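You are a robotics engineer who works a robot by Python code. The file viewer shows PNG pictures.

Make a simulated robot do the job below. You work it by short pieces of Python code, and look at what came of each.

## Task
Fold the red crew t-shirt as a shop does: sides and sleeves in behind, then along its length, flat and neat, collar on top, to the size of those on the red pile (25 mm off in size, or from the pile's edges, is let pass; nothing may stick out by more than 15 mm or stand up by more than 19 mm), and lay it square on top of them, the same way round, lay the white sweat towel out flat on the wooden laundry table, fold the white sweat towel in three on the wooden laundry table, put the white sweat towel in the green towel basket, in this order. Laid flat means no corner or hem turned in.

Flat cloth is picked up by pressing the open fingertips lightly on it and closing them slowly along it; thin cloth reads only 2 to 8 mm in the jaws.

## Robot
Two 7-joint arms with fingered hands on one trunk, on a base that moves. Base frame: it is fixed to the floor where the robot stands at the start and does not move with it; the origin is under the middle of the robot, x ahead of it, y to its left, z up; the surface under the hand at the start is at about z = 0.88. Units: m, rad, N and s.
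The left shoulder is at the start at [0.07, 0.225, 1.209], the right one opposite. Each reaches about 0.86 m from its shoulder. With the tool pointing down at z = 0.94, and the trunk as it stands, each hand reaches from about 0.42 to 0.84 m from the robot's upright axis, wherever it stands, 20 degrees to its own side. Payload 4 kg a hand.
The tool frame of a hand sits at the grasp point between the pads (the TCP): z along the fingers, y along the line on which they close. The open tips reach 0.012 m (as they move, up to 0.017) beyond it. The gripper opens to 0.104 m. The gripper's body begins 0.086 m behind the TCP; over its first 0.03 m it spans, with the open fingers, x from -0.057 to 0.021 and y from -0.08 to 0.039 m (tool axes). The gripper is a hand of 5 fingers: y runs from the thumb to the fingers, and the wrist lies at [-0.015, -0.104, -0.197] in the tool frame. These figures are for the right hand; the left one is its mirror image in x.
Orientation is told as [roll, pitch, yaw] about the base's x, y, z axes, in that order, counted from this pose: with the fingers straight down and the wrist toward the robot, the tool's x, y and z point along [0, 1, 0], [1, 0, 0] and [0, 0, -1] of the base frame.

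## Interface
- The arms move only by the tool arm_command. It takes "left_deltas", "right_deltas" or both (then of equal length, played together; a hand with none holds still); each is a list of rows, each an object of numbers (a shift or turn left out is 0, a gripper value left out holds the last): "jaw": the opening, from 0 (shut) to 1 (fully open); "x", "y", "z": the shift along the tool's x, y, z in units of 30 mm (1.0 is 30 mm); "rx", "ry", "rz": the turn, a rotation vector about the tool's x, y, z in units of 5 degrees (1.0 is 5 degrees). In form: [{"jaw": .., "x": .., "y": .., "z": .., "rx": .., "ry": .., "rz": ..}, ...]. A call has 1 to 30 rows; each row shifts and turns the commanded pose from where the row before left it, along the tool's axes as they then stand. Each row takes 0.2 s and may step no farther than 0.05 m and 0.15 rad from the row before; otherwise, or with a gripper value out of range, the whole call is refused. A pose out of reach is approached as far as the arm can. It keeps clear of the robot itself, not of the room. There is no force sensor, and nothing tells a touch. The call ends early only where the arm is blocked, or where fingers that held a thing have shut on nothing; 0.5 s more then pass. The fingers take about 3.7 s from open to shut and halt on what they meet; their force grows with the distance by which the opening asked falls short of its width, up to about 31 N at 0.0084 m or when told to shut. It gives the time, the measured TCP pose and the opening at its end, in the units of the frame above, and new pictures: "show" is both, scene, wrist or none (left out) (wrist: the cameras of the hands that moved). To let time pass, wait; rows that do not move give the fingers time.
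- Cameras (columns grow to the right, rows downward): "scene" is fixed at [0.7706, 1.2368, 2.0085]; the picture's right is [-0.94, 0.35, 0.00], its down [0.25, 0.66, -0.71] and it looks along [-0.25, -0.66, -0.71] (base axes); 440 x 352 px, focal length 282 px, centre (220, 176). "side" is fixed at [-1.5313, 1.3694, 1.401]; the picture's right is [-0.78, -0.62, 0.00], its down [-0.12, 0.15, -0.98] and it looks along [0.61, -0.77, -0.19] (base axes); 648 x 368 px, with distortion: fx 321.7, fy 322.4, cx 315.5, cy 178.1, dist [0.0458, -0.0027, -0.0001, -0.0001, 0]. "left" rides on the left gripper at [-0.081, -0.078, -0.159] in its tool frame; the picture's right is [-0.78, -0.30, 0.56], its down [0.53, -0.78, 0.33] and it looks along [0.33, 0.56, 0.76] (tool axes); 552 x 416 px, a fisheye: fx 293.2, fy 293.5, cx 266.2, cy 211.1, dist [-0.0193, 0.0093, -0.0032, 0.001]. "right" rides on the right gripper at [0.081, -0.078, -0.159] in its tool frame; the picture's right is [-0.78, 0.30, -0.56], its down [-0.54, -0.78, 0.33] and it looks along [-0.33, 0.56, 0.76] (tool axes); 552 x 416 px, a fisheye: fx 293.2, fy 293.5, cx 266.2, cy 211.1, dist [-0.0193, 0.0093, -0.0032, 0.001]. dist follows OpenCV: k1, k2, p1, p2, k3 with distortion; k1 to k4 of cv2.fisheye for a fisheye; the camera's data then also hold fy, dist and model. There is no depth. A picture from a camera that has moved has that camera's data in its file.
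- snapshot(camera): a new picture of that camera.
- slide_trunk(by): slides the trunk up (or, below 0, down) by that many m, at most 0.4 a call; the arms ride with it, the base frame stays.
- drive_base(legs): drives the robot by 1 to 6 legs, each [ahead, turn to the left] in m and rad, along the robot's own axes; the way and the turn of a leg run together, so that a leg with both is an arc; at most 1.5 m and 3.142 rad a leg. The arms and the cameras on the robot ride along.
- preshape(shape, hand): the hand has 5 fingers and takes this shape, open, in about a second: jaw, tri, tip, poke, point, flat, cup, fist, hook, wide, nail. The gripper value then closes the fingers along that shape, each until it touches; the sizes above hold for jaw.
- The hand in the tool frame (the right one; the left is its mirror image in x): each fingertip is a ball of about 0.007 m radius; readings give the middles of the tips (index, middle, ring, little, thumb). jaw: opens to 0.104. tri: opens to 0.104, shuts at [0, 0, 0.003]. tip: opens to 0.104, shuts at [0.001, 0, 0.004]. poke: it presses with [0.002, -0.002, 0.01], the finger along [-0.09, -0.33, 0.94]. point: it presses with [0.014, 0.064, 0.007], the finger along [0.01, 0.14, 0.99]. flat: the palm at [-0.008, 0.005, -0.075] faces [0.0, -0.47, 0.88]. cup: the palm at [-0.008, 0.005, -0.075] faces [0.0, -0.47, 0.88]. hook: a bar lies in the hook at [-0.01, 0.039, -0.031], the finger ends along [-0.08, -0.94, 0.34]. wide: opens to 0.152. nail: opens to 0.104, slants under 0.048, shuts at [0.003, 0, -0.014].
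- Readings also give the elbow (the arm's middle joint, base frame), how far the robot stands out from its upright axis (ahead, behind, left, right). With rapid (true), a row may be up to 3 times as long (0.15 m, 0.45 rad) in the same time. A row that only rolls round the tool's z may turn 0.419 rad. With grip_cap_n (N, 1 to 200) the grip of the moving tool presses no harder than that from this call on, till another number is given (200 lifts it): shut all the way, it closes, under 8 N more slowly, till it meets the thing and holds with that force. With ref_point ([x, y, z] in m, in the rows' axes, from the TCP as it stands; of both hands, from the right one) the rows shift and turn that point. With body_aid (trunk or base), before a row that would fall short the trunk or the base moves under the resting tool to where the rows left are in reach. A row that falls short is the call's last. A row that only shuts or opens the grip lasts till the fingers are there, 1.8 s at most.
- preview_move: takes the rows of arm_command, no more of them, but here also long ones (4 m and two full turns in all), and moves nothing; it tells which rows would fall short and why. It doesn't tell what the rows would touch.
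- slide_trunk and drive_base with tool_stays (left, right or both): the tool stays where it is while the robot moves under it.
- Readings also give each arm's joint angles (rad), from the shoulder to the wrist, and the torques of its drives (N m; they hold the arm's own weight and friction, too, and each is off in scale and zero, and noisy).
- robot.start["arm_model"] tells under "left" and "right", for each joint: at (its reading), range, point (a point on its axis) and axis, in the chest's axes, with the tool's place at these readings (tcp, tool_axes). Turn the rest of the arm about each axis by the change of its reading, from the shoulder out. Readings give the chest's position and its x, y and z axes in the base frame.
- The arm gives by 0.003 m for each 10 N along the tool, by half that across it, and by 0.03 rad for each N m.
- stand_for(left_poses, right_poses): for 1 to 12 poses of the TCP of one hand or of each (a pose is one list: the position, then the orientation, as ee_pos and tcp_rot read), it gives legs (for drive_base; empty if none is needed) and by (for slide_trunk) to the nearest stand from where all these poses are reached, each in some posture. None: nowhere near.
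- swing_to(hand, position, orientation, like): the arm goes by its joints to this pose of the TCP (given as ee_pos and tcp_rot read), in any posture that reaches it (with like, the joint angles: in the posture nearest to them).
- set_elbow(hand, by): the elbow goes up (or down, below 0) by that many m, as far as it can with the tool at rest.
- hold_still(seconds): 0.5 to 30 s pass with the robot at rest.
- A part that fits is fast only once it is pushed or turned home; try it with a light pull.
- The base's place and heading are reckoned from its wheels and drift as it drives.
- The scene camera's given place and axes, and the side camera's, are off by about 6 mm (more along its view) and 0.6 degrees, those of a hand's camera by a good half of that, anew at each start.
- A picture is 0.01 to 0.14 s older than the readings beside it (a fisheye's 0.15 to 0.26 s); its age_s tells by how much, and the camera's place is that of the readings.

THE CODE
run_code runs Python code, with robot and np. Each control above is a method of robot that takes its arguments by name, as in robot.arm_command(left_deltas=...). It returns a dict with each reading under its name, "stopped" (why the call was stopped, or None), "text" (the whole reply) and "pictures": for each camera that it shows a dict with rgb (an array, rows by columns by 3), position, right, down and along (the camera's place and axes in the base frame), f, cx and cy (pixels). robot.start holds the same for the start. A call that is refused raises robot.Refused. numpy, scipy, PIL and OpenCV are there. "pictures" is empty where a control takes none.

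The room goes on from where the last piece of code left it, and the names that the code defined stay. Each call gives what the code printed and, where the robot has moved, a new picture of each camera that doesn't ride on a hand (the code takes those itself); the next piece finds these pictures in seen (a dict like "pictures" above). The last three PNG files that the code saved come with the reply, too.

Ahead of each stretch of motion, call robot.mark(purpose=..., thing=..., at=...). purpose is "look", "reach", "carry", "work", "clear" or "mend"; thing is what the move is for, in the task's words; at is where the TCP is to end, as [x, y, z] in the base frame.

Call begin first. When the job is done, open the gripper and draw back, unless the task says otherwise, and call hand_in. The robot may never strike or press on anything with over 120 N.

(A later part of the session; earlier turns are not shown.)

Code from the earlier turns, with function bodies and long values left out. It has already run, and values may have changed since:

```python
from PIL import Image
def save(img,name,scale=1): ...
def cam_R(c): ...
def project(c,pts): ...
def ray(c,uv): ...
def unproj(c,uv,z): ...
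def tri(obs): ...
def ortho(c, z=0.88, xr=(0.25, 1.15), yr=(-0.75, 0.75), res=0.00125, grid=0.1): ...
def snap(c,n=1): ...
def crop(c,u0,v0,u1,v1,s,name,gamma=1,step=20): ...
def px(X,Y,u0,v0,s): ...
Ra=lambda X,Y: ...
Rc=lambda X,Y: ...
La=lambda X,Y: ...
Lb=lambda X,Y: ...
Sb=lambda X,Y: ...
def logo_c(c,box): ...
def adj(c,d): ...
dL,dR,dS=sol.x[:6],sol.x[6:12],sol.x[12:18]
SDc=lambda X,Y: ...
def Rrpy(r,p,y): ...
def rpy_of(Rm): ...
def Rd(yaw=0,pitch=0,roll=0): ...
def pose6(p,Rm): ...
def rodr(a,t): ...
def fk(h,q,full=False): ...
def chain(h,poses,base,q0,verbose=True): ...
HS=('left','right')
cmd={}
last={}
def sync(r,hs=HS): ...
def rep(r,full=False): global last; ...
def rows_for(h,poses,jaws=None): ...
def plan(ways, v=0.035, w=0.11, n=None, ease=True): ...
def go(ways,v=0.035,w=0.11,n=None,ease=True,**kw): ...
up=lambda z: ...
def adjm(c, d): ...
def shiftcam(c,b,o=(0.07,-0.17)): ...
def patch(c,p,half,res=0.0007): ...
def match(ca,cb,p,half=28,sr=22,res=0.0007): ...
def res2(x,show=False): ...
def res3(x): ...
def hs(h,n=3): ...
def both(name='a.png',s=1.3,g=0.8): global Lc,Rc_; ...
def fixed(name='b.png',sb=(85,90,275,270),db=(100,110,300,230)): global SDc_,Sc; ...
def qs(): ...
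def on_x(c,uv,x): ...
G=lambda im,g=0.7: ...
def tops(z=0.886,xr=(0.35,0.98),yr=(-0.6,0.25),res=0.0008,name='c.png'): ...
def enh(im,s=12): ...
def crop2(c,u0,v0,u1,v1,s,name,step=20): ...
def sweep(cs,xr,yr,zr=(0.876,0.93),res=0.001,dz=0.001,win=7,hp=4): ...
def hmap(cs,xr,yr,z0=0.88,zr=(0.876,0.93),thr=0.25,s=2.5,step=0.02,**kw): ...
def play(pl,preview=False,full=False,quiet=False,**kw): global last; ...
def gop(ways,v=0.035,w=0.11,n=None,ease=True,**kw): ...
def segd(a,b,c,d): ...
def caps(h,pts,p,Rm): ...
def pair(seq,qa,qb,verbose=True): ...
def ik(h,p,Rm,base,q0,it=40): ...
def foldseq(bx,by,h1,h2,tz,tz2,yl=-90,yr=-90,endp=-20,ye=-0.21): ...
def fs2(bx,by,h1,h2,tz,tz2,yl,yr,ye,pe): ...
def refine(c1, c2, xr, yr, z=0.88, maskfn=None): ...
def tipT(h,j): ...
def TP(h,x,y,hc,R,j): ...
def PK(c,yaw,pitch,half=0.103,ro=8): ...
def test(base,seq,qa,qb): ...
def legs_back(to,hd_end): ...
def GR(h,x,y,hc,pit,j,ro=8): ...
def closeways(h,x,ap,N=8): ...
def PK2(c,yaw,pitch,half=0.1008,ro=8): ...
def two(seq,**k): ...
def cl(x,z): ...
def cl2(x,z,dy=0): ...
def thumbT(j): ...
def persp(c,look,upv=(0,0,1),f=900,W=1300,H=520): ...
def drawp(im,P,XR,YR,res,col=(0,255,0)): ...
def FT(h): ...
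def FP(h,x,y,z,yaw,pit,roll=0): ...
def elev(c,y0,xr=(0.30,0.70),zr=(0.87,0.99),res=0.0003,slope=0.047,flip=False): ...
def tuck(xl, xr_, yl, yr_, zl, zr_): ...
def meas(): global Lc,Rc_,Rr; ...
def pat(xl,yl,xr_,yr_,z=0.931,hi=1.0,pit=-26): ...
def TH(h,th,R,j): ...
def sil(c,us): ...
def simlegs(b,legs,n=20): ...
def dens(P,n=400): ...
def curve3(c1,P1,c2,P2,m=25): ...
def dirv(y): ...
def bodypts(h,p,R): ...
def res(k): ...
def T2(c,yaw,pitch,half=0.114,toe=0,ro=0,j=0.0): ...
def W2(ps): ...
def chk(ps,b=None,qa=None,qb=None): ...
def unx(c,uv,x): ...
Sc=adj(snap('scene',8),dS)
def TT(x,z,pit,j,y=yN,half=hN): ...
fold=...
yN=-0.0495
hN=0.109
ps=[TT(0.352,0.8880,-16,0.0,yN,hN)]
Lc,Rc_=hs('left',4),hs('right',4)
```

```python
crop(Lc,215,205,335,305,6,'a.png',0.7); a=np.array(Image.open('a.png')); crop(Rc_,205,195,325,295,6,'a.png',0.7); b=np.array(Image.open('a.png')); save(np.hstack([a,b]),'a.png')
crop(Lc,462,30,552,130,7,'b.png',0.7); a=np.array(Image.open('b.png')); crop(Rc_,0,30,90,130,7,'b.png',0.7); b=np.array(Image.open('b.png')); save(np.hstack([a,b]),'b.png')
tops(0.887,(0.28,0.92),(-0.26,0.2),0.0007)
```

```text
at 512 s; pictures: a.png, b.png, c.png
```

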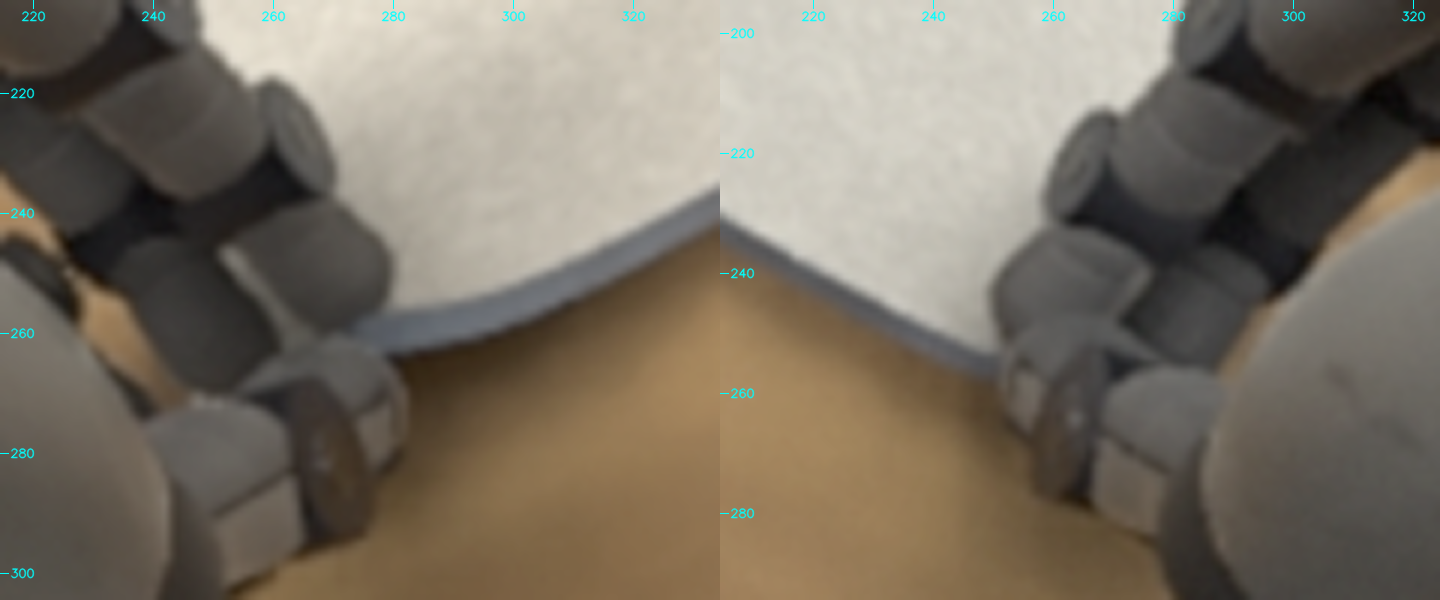

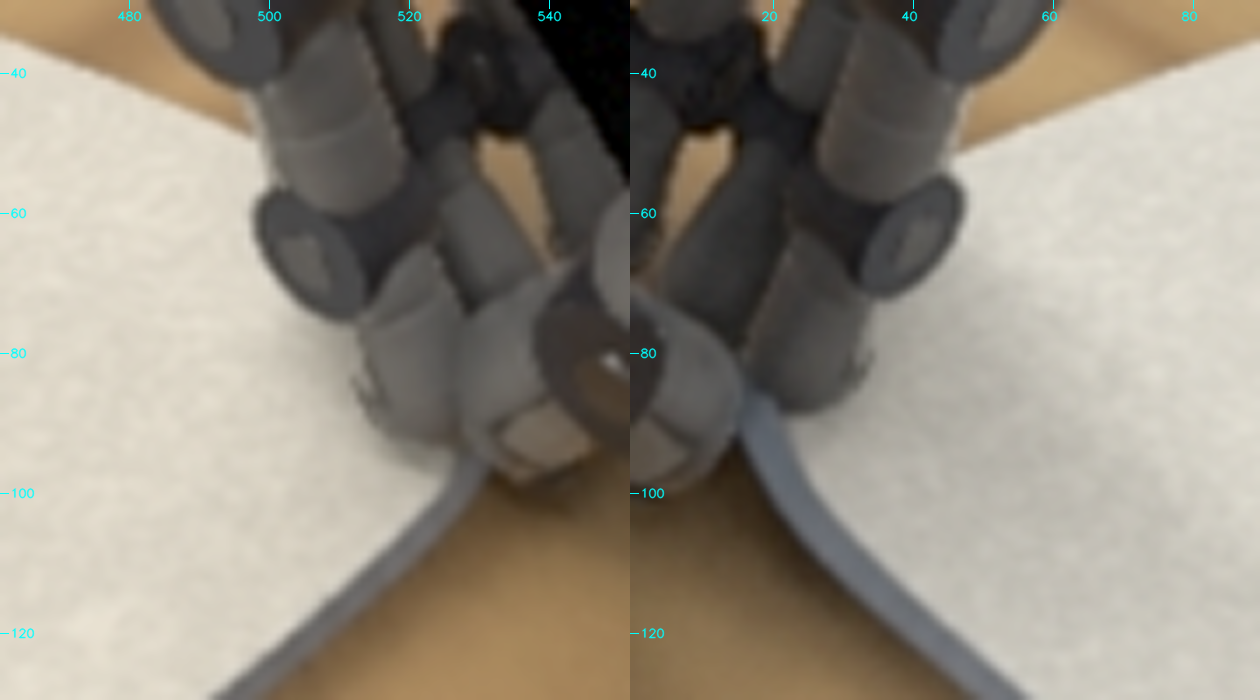

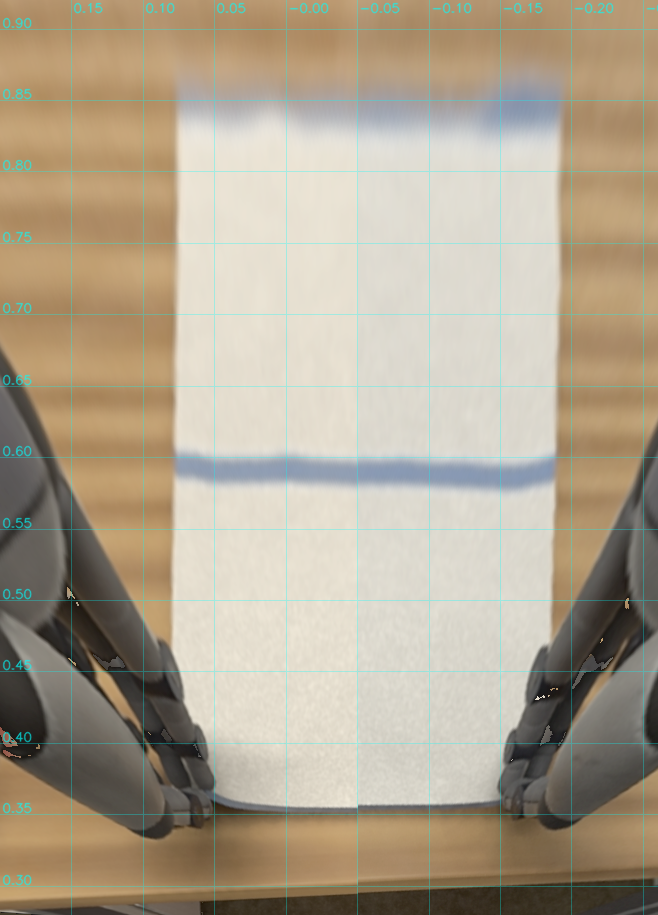

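```python
robot.mark(purpose='mend',thing='white sweat towel',at=[0.366,yN-hN,0.891])
r=go(W2([TT(0.344,0.8915,-14,0.32,yN,hN)]),n=5,ease=False)
r=go(W2([TT(0.343,0.8880,-1.5,0.32,yN,hN)]),n=3,full=True)
both('a.png')
for h in HS:
    R=Rrpy(*last[h+'_tcp_rot']); print((np.array(last[h+'_fingertips'])@R.T+last[h+'_ee_pos']).round(4))
```

```text
t 513.0 stopped None base [0.0435, 0.044, 0.006] chest z 1.3637
  l [0.3678 0.0595 0.9004] [ -0.3 -14.    0.2] w 0.032 err mm [0.4 0.  1. ] deg [-0.3  0.   0.2]
  r [ 0.3676 -0.1583  0.9002] [  0.1 -14.1  -0.1] w 0.0335 err mm [0.2 0.2 0.8] deg [ 0.1 -0.1 -0.1]
t 514.2 stopped None base [0.0435, 0.044, 0.006] chest z 1.3633
  l [0.3679 0.0596 0.8932] [-0.2 -1.5  0.3] w 0.0331 err mm [0.3 0.1 2.6] deg [-0.2  0.   0.3]
     q [0.307, 0.414, -1.388, 2.054, -0.286, -1.581, 1.396] tq [4.69, -0.18, 2.12, 5.14, -0.19, -0.22, -0.14]
     tips [[-0.0059, 0.0237, 0.0043], [0.0114, 0.0241, 0.0034], [0.028, 0.0241, 0.0], [0.0428, 0.0254, -0.0114], [0.0002, -0.0237, 0.0035]]
  r [ 0.3681 -0.1579  0.8934] [ 0.1 -1.4 -0.1] w 0.0347 err mm [0.5 0.6 2.8] deg [ 0.1  0.1 -0.1]
     q [0.216, 1.012, -1.262, 2.253, -0.201, -1.197, 1.487] tq [3.44, 5.73, 3.08, 3.86, -0.25, 0.03, 0.0]
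     tips [[0.0062, 0.0235, 0.0036], [-0.0117, 0.0228, 0.0041], [-0.0283, 0.024, 0.0003], [-0.0436, 0.026, -0.0122], [-0.0002, -0.0245, 0.0028]]
[[0.3917 0.0538 0.8895]
 [0.392  0.0711 0.8904]
 [0.3919 0.0877 0.8937]
 [0.3928 0.1026 0.9051]
 [0.3443 0.0597 0.8891]]
[[ 0.3917 -0.1517  0.8904]
 [ 0.391  -0.1696  0.8898]
 [ 0.392  -0.1862  0.8936]
 [ 0.3937 -0.2016  0.9061]
 [ 0.3437 -0.158   0.89  ]]
at 514 s; pictures: scene, side, a.png
```

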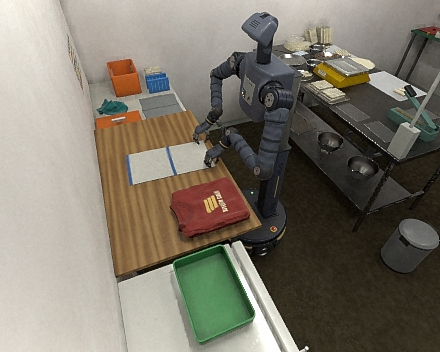

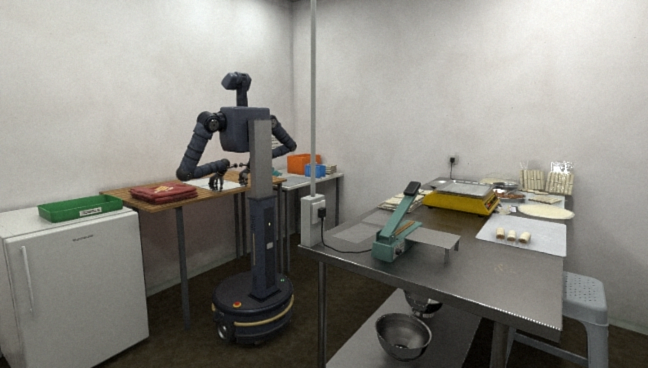

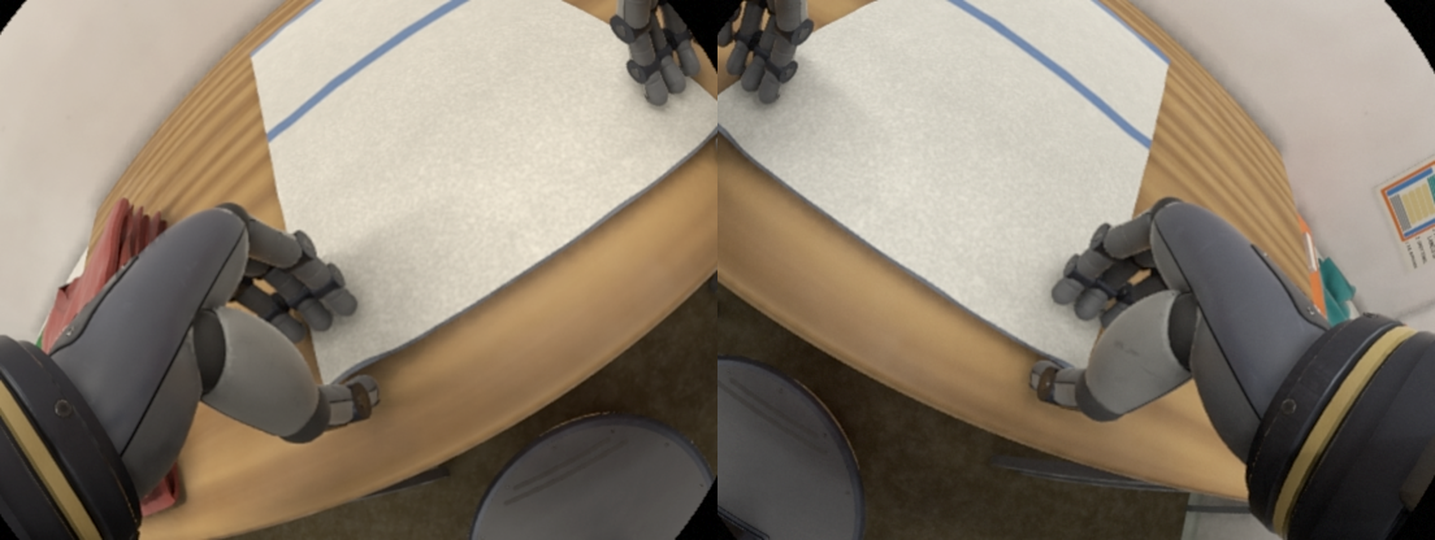

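```python
r=go(W2([TT(0.350,0.8875,-1.0,0.0,yN,hN)]),n=9,ease=False,grip_cap_n=12,full=True)
Lc,Rc_=hs('left',4),hs('right',4)
def pinches():
    crop(Lc,215,195,335,305,6,'a.png',0.7); a=np.array(Image.open('a.png')); crop(Rc_,205,190,325,300,6,'a.png',0.7); b=np.array(Image.open('a.png')); save(np.hstack([a,b]),'a.png')
    save(255*(np.hstack([Lc['rgb'],Rc_['rgb']])/255.)**0.8,'b.png',1.4)
pinches()
```

```text
t 516.4 stopped None base [0.0435, 0.044, 0.006] chest z 1.3633
  l [0.3591 0.0589 0.8928] [-0.3 -1.2  0.3] w 0.0121 err mm [ 1.1 -0.6  3.2] deg [-0.3 -0.2  0.3]
     q [0.291, 0.414, -1.396, 2.065, -0.3, -1.592, 1.4] tq [3.72, 0.08, 1.81, 5.03, 0.12, -0.19, -0.1]
     tips [[-0.0057, 0.0115, 0.0032], [0.0108, 0.0127, 0.0032], [0.0272, 0.0099, -0.0006], [0.0429, 0.0122, -0.0122], [-0.0007, -0.0052, 0.0]]
  r [ 0.3596 -0.1574  0.895 ] [ 0. -1.  0.] w 0.0 err mm [1.6 1.1 5.4] deg [-0.  0.  0.]
     q [0.199, 1.019, -1.265, 2.272, -0.213, -1.208, 1.489] tq [1.57, 6.27, 1.12, 2.79, 0.56, -0.19, -0.09]
     tips [[0.0059, 0.0084, 0.005], [-0.0113, 0.0066, 0.0053], [-0.0285, 0.0006, 0.0011], [-0.0429, 0.0033, -0.0126], [0.0005, -0.0102, 0.0053]]
at 516 s; pictures: scene, side, a.png, b.png
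```

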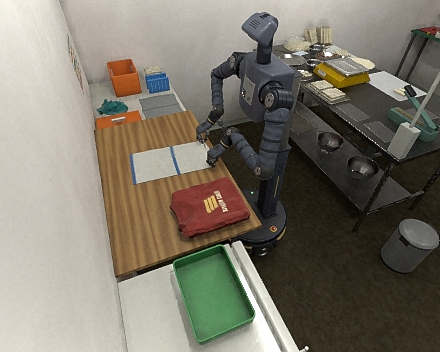

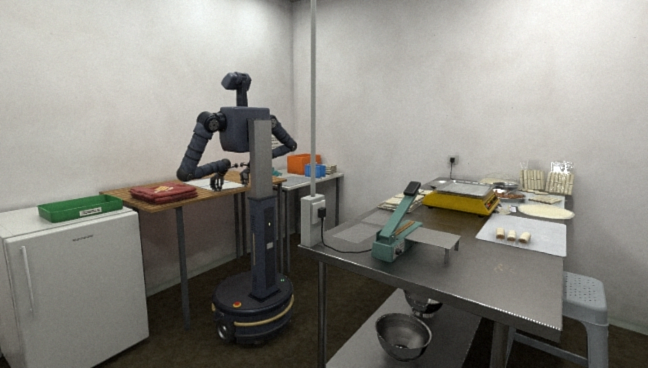

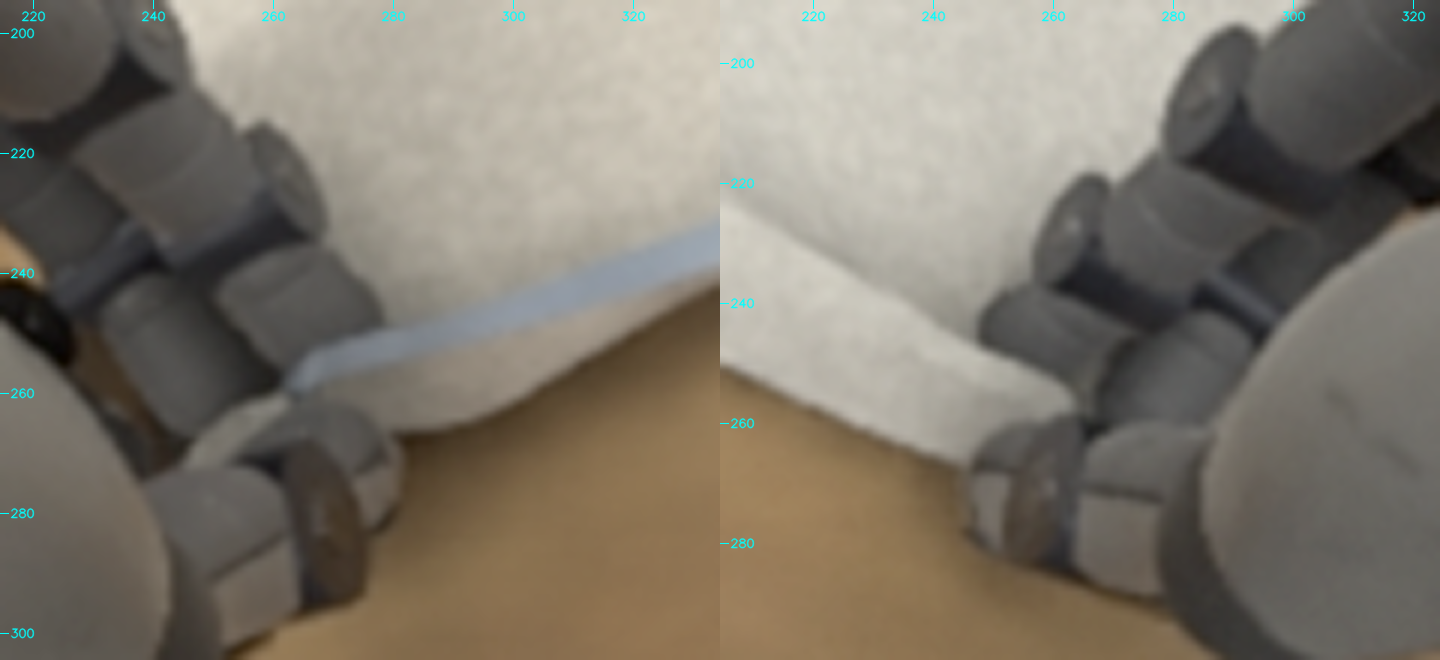

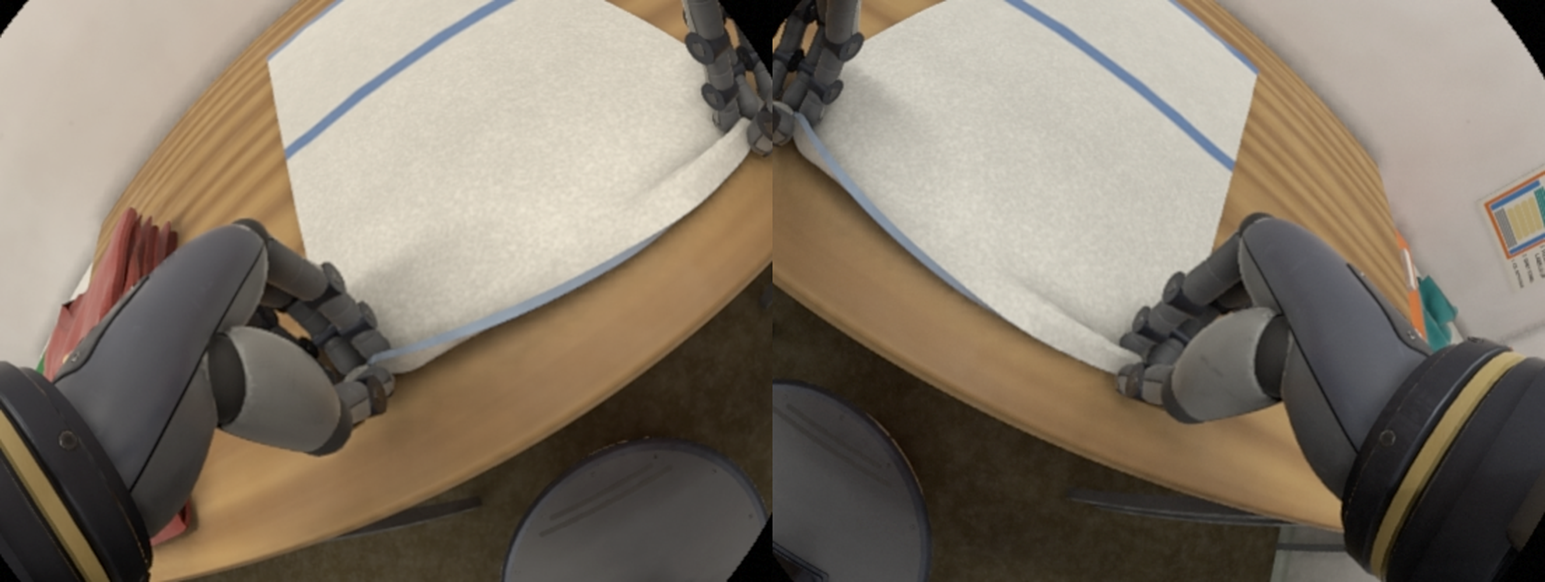

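```python
tops(0.885,(0.28,0.92),(-0.26,0.2),0.0007)
Sc=adj(snap('scene',8),dS); save(ortho(Sc,0.884,(0.28,0.92),(-0.26,0.2),0.0007,0.05),'a.png')
```

```text
at 516 s; pictures: c.png, a.png
```

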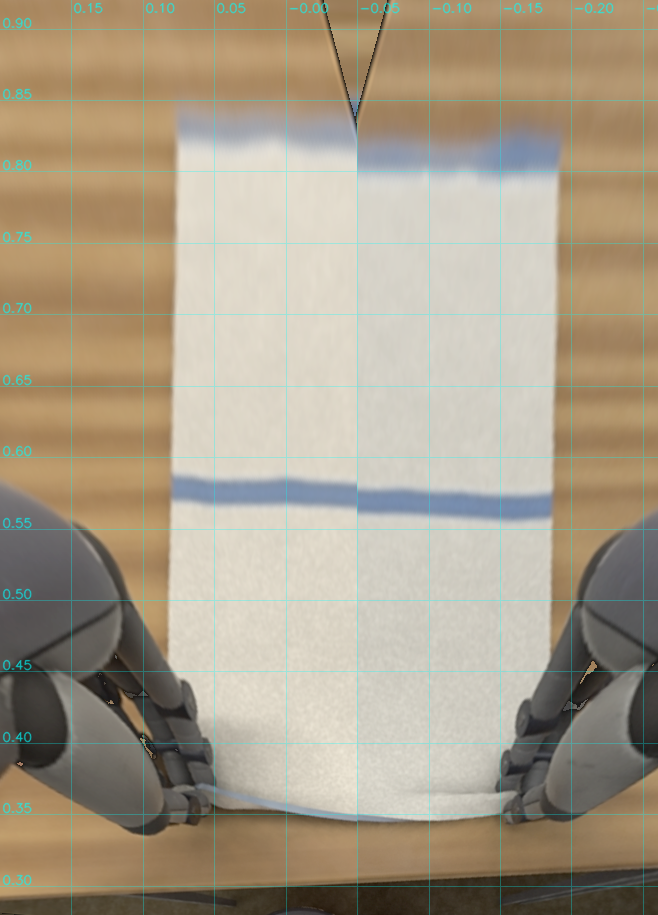

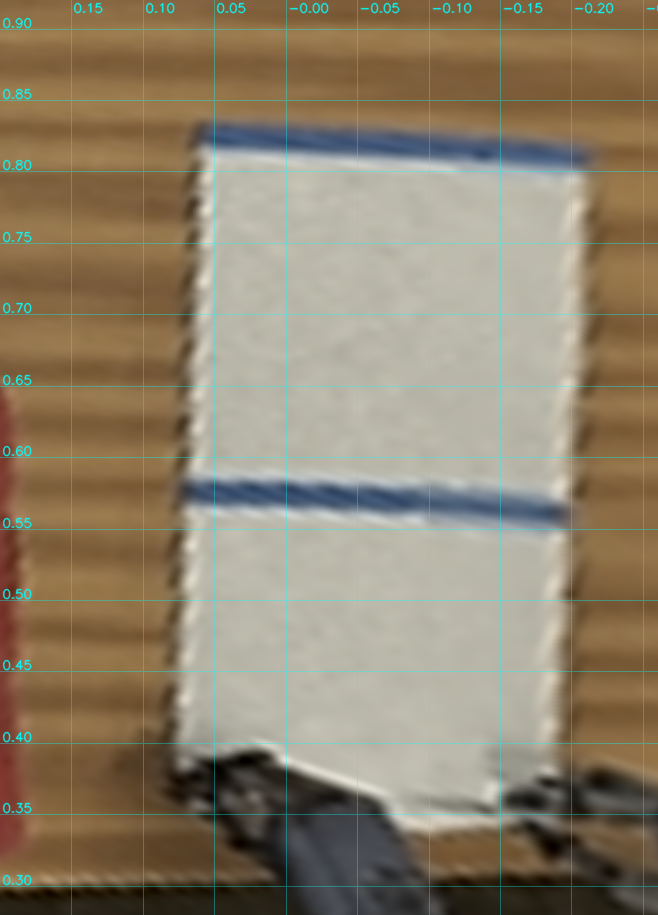

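```python
def T3(x,y,z,pit,dx=0.0,half=0.1085,j=0.0,yaw=0): return ((np.array([x+dx,y+half,z]),Rd(yaw,pit,0),j),(np.array([x-dx,y-half,z]),Rd(yaw,pit,0),j))
fold=[T3(0.372,-0.0495,0.93,-5),T3(0.42,-0.050,0.982,-3,0.001),T3(0.49,-0.051,1.003,5,0.003),T3(0.56,-0.052,0.985,14,0.005),T3(0.612,-0.053,0.94,22,0.007),T3(0.632,-0.0535,0.905,27,0.007)]
robot.mark(purpose='work',thing='white sweat towel',at=[0.625,-0.162,0.905])
r=gop(W2(fold),v=0.02,w=0.08,full=True)
Lc,Rc_=hs('left',4),hs('right',4); pinches()
Sc=adj(snap('scene',8),dS); save(ortho(Sc,0.888,(0.40,0.92),(-0.26,0.2),0.0007,0.05),'c.png')
```

```text
21 rows: every row is in reach
t 521.1 stopped None base [0.0435, 0.044, 0.006] chest z 1.3644
  l [0.6388 0.0552 0.9056] [-0.2 26.8  0.2] w 0.0094 err mm [-0.2  0.2  0.6] deg [-0.2 -0.2  0.3]
     q [0.894, -0.031, -0.897, 0.803, 0.538, -1.351, 0.644] tq [14.97, -1.87, 3.18, 5.37, -0.41, 0.17, -0.02]
     tips [[-0.0052, 0.0099, 0.0027], [0.0114, 0.0101, 0.0029], [0.0268, 0.0063, -0.0002], [0.043, 0.0092, -0.0114], [-0.0019, -0.0057, 0.001]]
  r [ 0.6249 -0.1619  0.9048] [ 0.  27.3  0.1] w 0.0 err mm [-0.1  0.1 -0.2] deg [-0.   0.3  0.1]
     q [0.883, 0.483, -1.073, 1.14, 0.885, -1.29, 0.564] tq [16.52, 2.7, 5.94, 3.18, -0.43, 0.23, 0.02]
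     tips [[0.0051, 0.0074, 0.0044], [-0.0106, 0.0059, 0.0041], [-0.0284, -0.0005, 0.0008], [-0.0435, 0.0019, -0.0123], [-0.0012, -0.0092, 0.0044]]
at 521 s; pictures: scene, side, a.png, b.png, c.png
```

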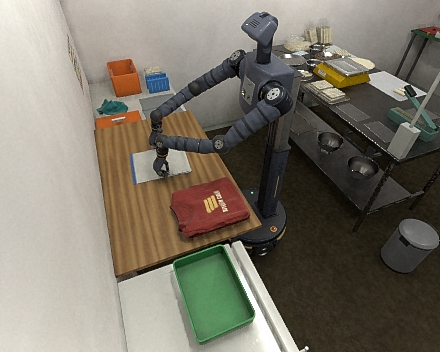

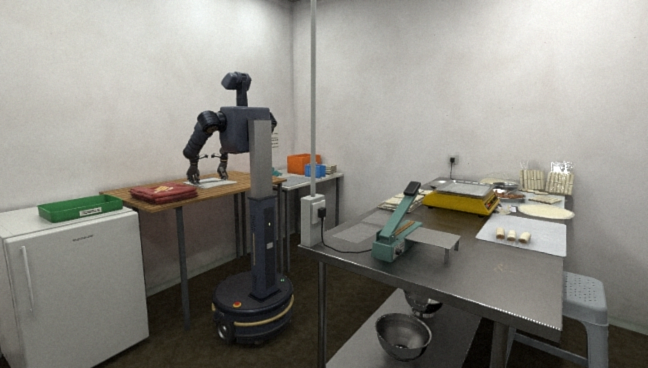

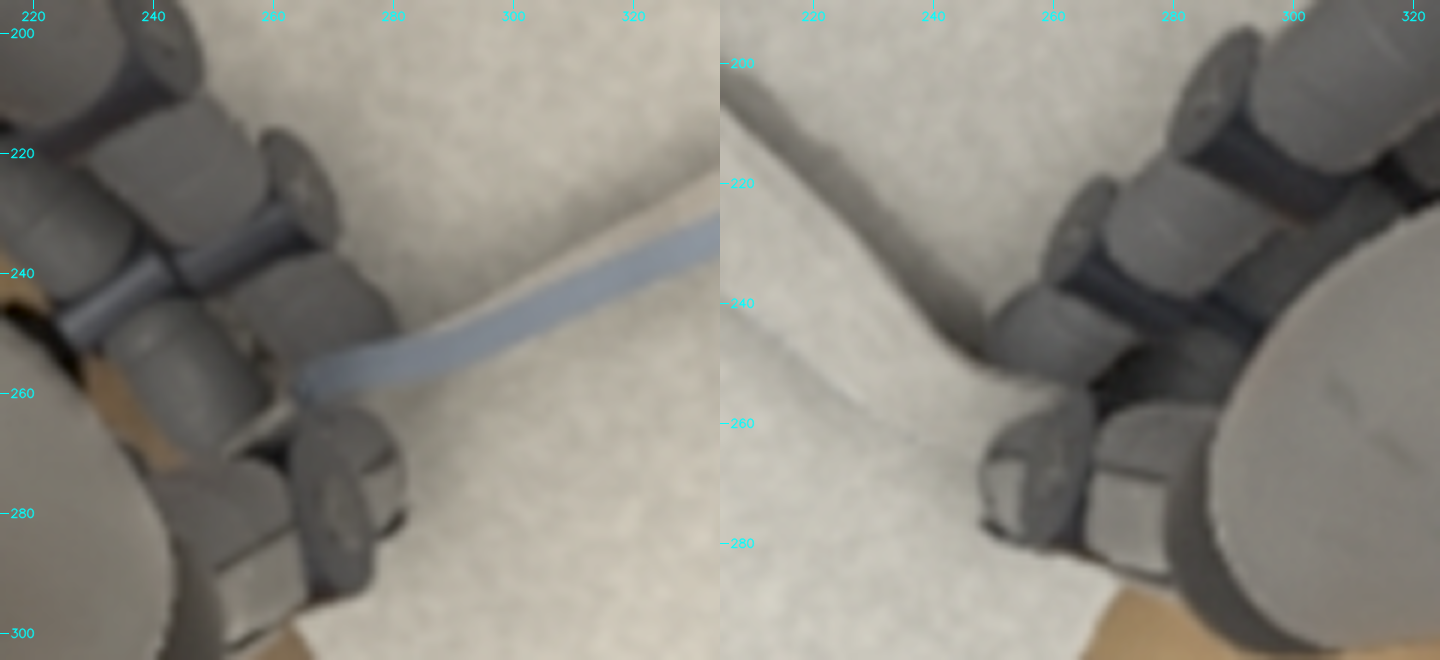

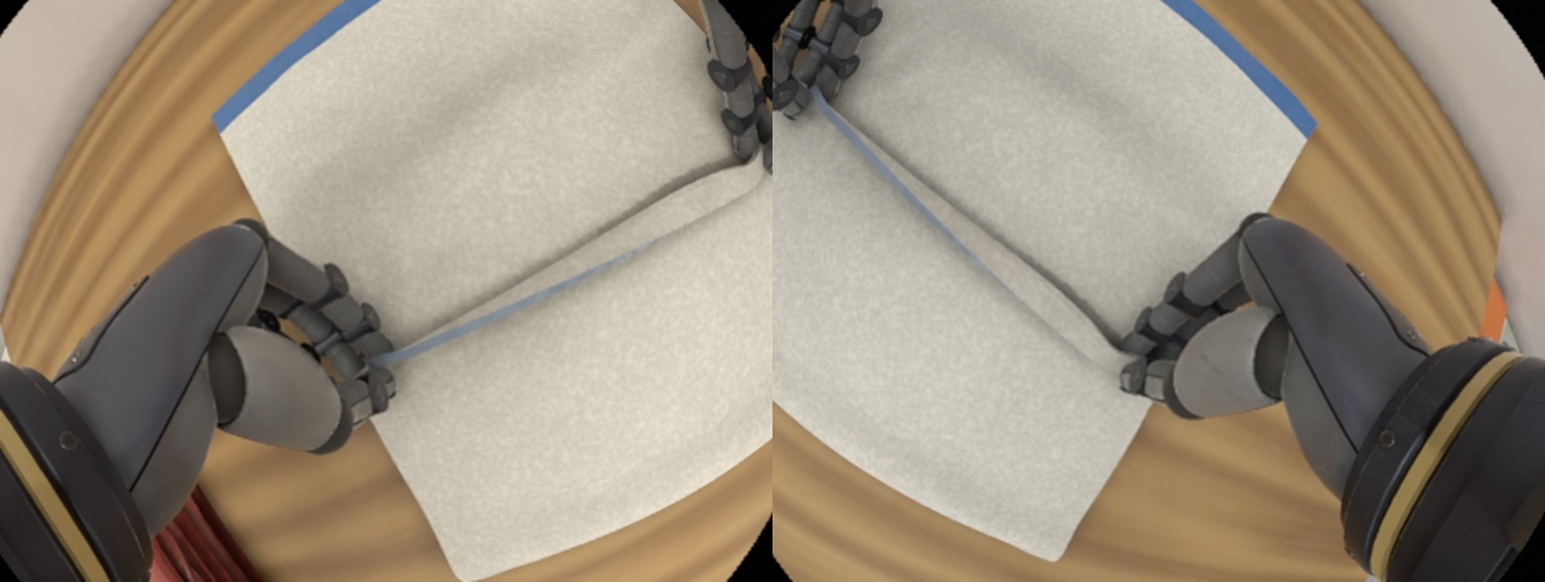

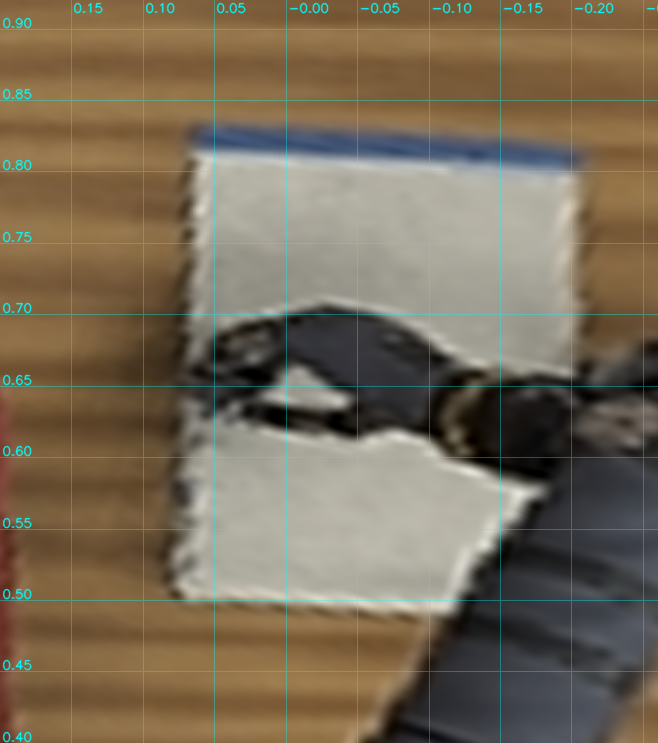

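```python
ways={}; ways2={}
for h in HS:
    p,R=cmd[h]; th=p+R@thumbT(0)
    ways[h]=[TH(h,th+[-0.003,0,0.007],Rd(0,17,0),0.35)]
    ways2[h]=[TH(h,th+[0.02,0,0.03],Rd(0,10,0),0.38),TH(h,th+[0.05,0,0.085],Rd(0,8,0),0.38)]
robot.mark(purpose='clear',thing='white sweat towel',at=[0.70,-0.162,0.99])
r=go(ways,n=6,ease=False)
r=gop(ways2,v=0.02,full=True)
Lc,Rc_=hs('left',4),hs('right',4); both('b.png',1.4); tops(0.888,(0.42,0.92),(-0.26,0.2),0.0006)
```

```text
t 522.8 stopped None base [0.0435, 0.044, 0.006] chest z 1.3637
  l [0.6531 0.0551 0.9081] [-0.4 17.   0.1] w 0.0359 err mm [-0.5  0.1 -0. ] deg [-0.4  0.   0.2]
  r [ 0.6399 -0.1629  0.9082] [ 0.  17.1  0.1] w 0.0355 err mm [ 0.3 -0.9  0.1] deg [-0.   0.1  0.1]
7 rows: every row is in reach
t 524.7 stopped None base [0.0435, 0.044, 0.006] chest z 1.3637
  l [0.7086 0.0559 0.9906] [-0.4  8.   0.1] w 0.0386 err mm [-0.1  0.9  0.6] deg [-0.4  0.   0.2]
     q [0.958, 0.044, -0.922, 1.019, 0.401, -1.29, 0.75] tq [15.77, -1.63, 4.38, 5.16, -0.4, 0.51, -0.06]
     tips [[-0.0059, 0.0259, 0.0045], [0.0107, 0.026, 0.0037], [0.028, 0.0268, -0.0004], [0.0435, 0.0292, -0.0119], [0.0002, -0.0268, 0.0022]]
  r [ 0.6951 -0.1628  0.9892] [0.1 8.1 0.1] w 0.0394 err mm [ 0.4 -0.8 -0.8] deg [0.1 0.1 0.1]
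     q [0.951, 0.557, -1.038, 1.314, 0.724, -1.182, 0.672] tq [18.02, 1.52, 7.14, 2.85, -0.35, 0.53, -0.07]
     tips [[0.006, 0.0261, 0.0037], [-0.0105, 0.0272, 0.0046], [-0.0276, 0.0272, -0.0002], [-0.0427, 0.0289, -0.0133], [0.0001, -0.028, 0.004]]
at 525 s; pictures: scene, side, b.png, c.png
```

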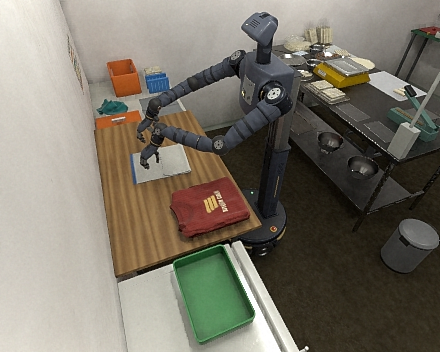

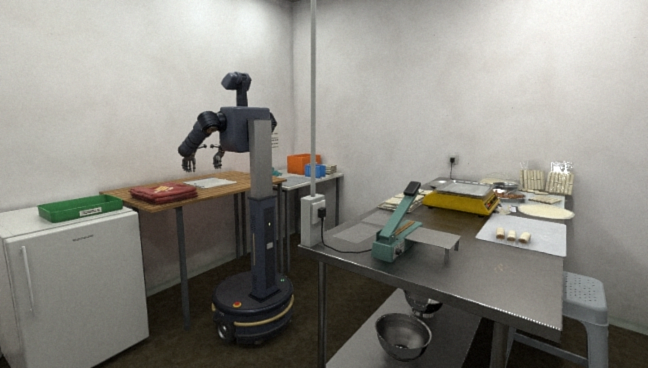

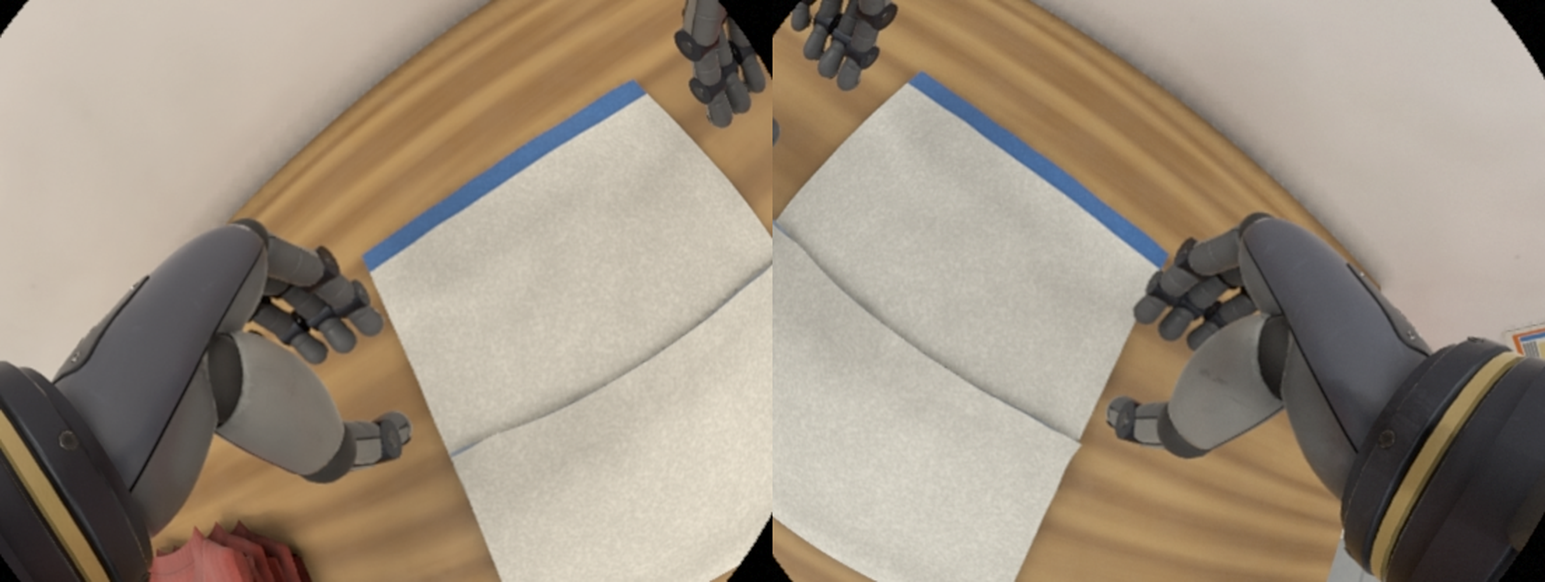

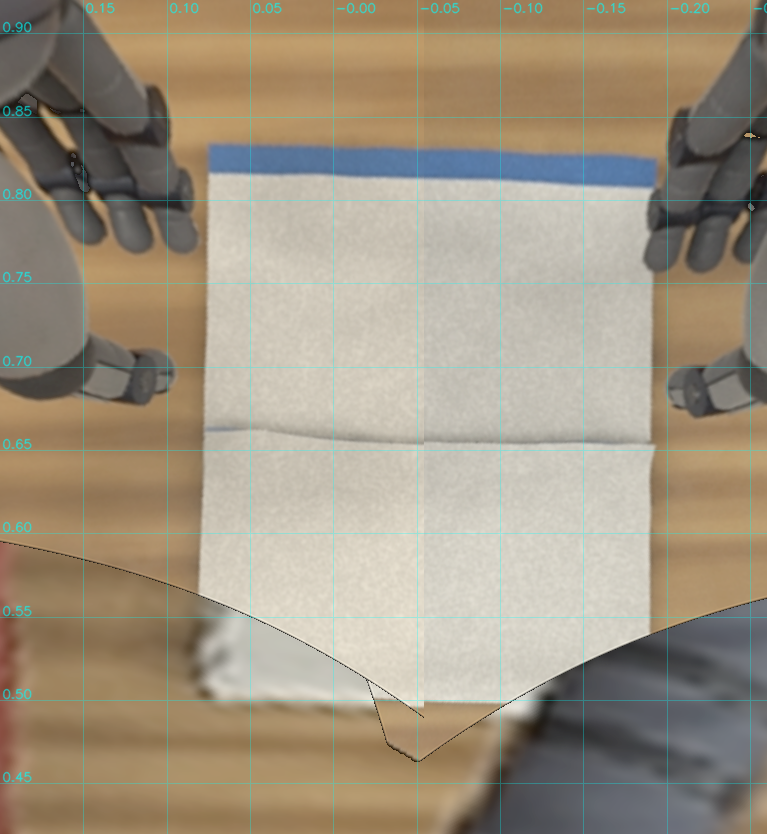

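```python
robot.mark(purpose='reach',thing='white sweat towel',at=[0.80,-0.163,0.99])
r=robot.drive_base(legs=[[0.10,0]]); sync(r); rep(r)
Lc,Rc_=hs('left',4),hs('right',4); both('b.png',1.4); tops(0.885,(0.55,0.92),(-0.26,0.2),0.0005)
```

```text
t 526.4 stopped None base [0.1429, 0.0393, 0.004] chest z 1.3636
  l [0.8112 0.0549 0.9869] [-0.3  8.3  0. ] w 0.0386 err mm [0. 0. 0.] deg [0. 0. 0.]
  r [ 0.797  -0.1643  0.986 ] [ 0.1  8.4 -0.1] w 0.0394 err mm [0. 0. 0.] deg [0. 0. 0.]
at 526 s; pictures: scene, side, b.png, c.png
```

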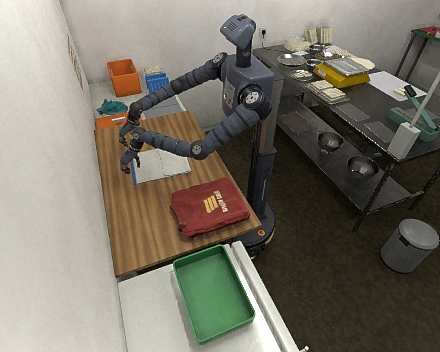

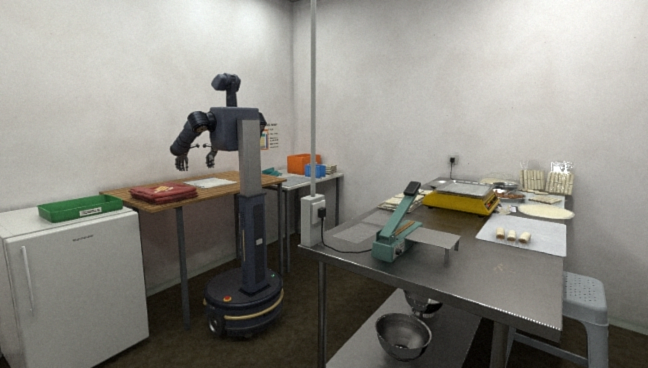

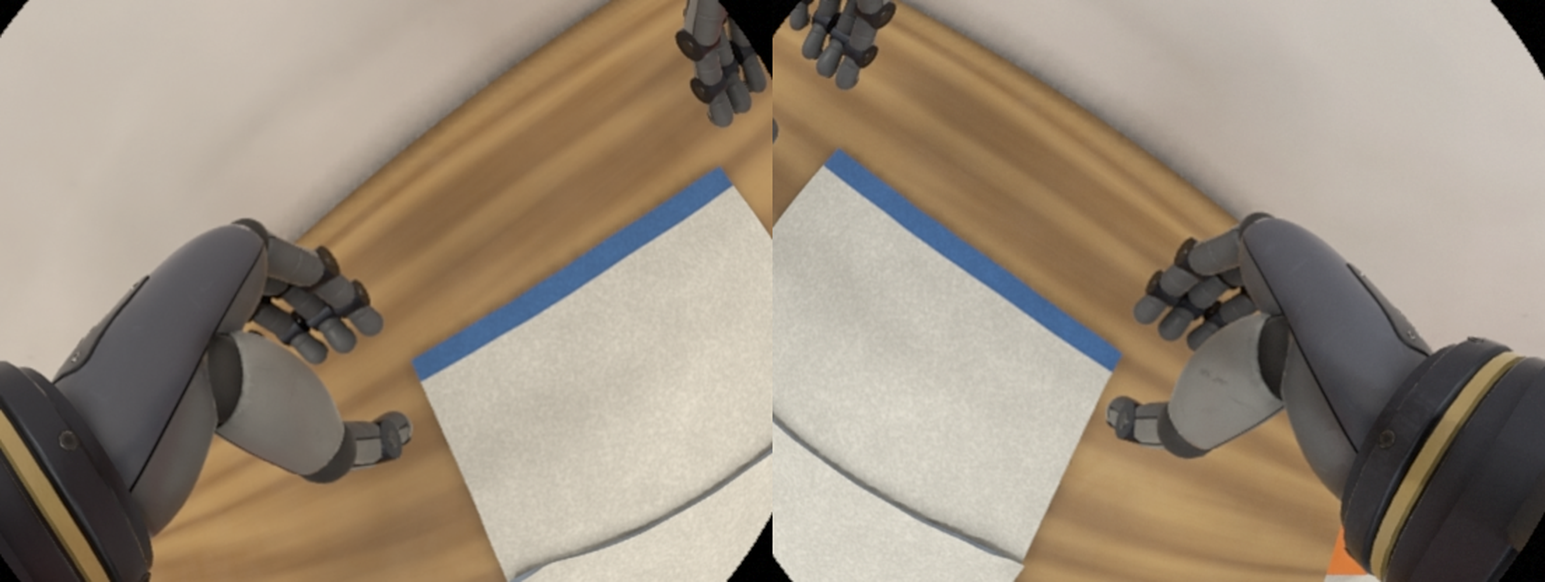

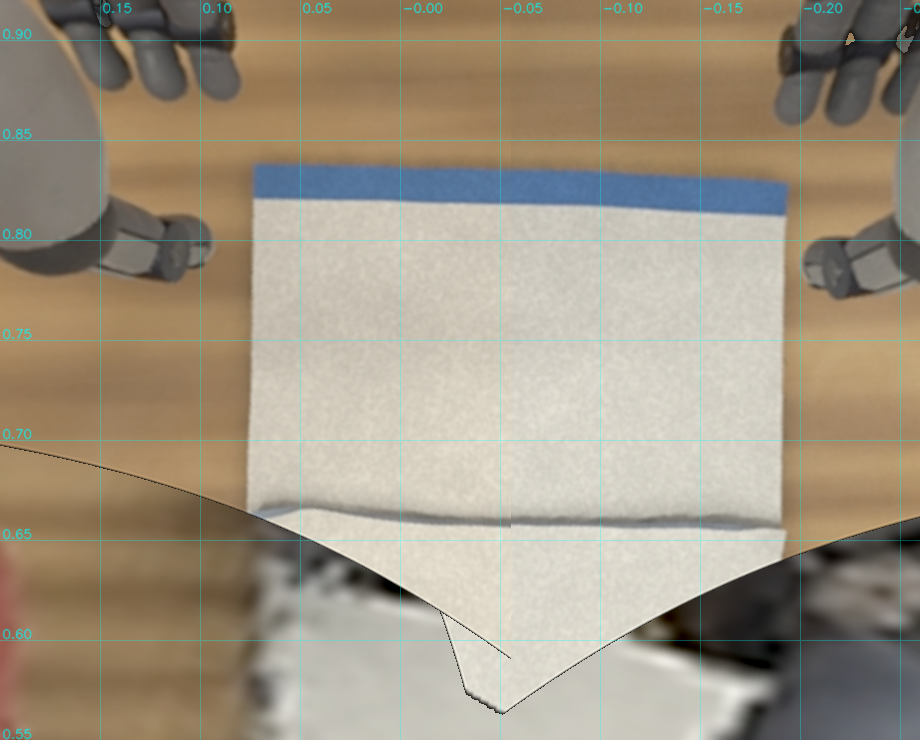

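```python
def TF(dx,z,pit,j): return (TH('left',[0.837+dx,0.051,z],Rd(-2,pit,0),j),TH('right',[0.830+dx,-0.1715,z],Rd(-2,pit,0),j))
ps=[TF(-0.036,0.915,4,0.33),TF(-0.036,0.8903,2.5,0.33)]
robot.mark(purpose='reach',thing='white sweat towel',at=ps[-1][1][0].round(3).tolist())
r=gop(W2(ps),v=0.016,full=True)
for h in HS:
    R=Rrpy(*last[h+'_tcp_rot']); print((np.array(last[h+'_fingertips'])@R.T+last[h+'_ee_pos']).round(4))
both('b.png',1.4)
```

```text
9 rows: every row is in reach
t 528.7 stopped None base [0.1426, 0.0393, 0.004] chest z 1.3635
  l [0.8226 0.0501 0.8945] [ 0.2  2.2 -1.9] w 0.0347 err mm [-3.6 -0.   3.3] deg [ 0.2 -0.3  0.1]
     q [0.918, -0.028, -1.07, 0.714, 0.342, -0.906, 0.81] tq [15.77, -3.12, 3.79, 4.41, -0.37, 0.51, -0.07]
     tips [[-0.0064, 0.0255, 0.0036], [0.0116, 0.0241, 0.0035], [0.0269, 0.0252, -0.0003], [0.0415, 0.0268, -0.0122], [0.0006, -0.0252, 0.0031]]
  r [ 0.8155 -0.1721  0.8942] [-0.1  2.2 -1.7] w 0.0359 err mm [-3.7  0.3  3. ] deg [-0.1 -0.3  0.3]
     q [0.841, 0.452, -1.056, 1.052, 0.557, -0.869, 0.698] tq [16.93, 1.17, 6.0, 3.09, -0.46, 0.55, 0.04]
     tips [[0.006, 0.0236, 0.0038], [-0.0111, 0.0254, 0.0042], [-0.0276, 0.0254, 0.0005], [-0.0427, 0.0262, -0.013], [-0.0003, -0.0265, 0.0033]]
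[[0.8477 0.0429 0.8899]
 [0.8469 0.0609 0.8901]
 [0.8487 0.0762 0.8939]
 [0.8512 0.0906 0.9058]
 [0.7973 0.0515 0.8924]]
[[ 0.8391 -0.1668  0.8895]
 [ 0.8404 -0.184   0.8891]
 [ 0.84   -0.2004  0.8928]
 [ 0.8409 -0.2156  0.9063]
 [ 0.7889 -0.1716  0.8919]]
at 529 s; pictures: scene, side, b.png
```

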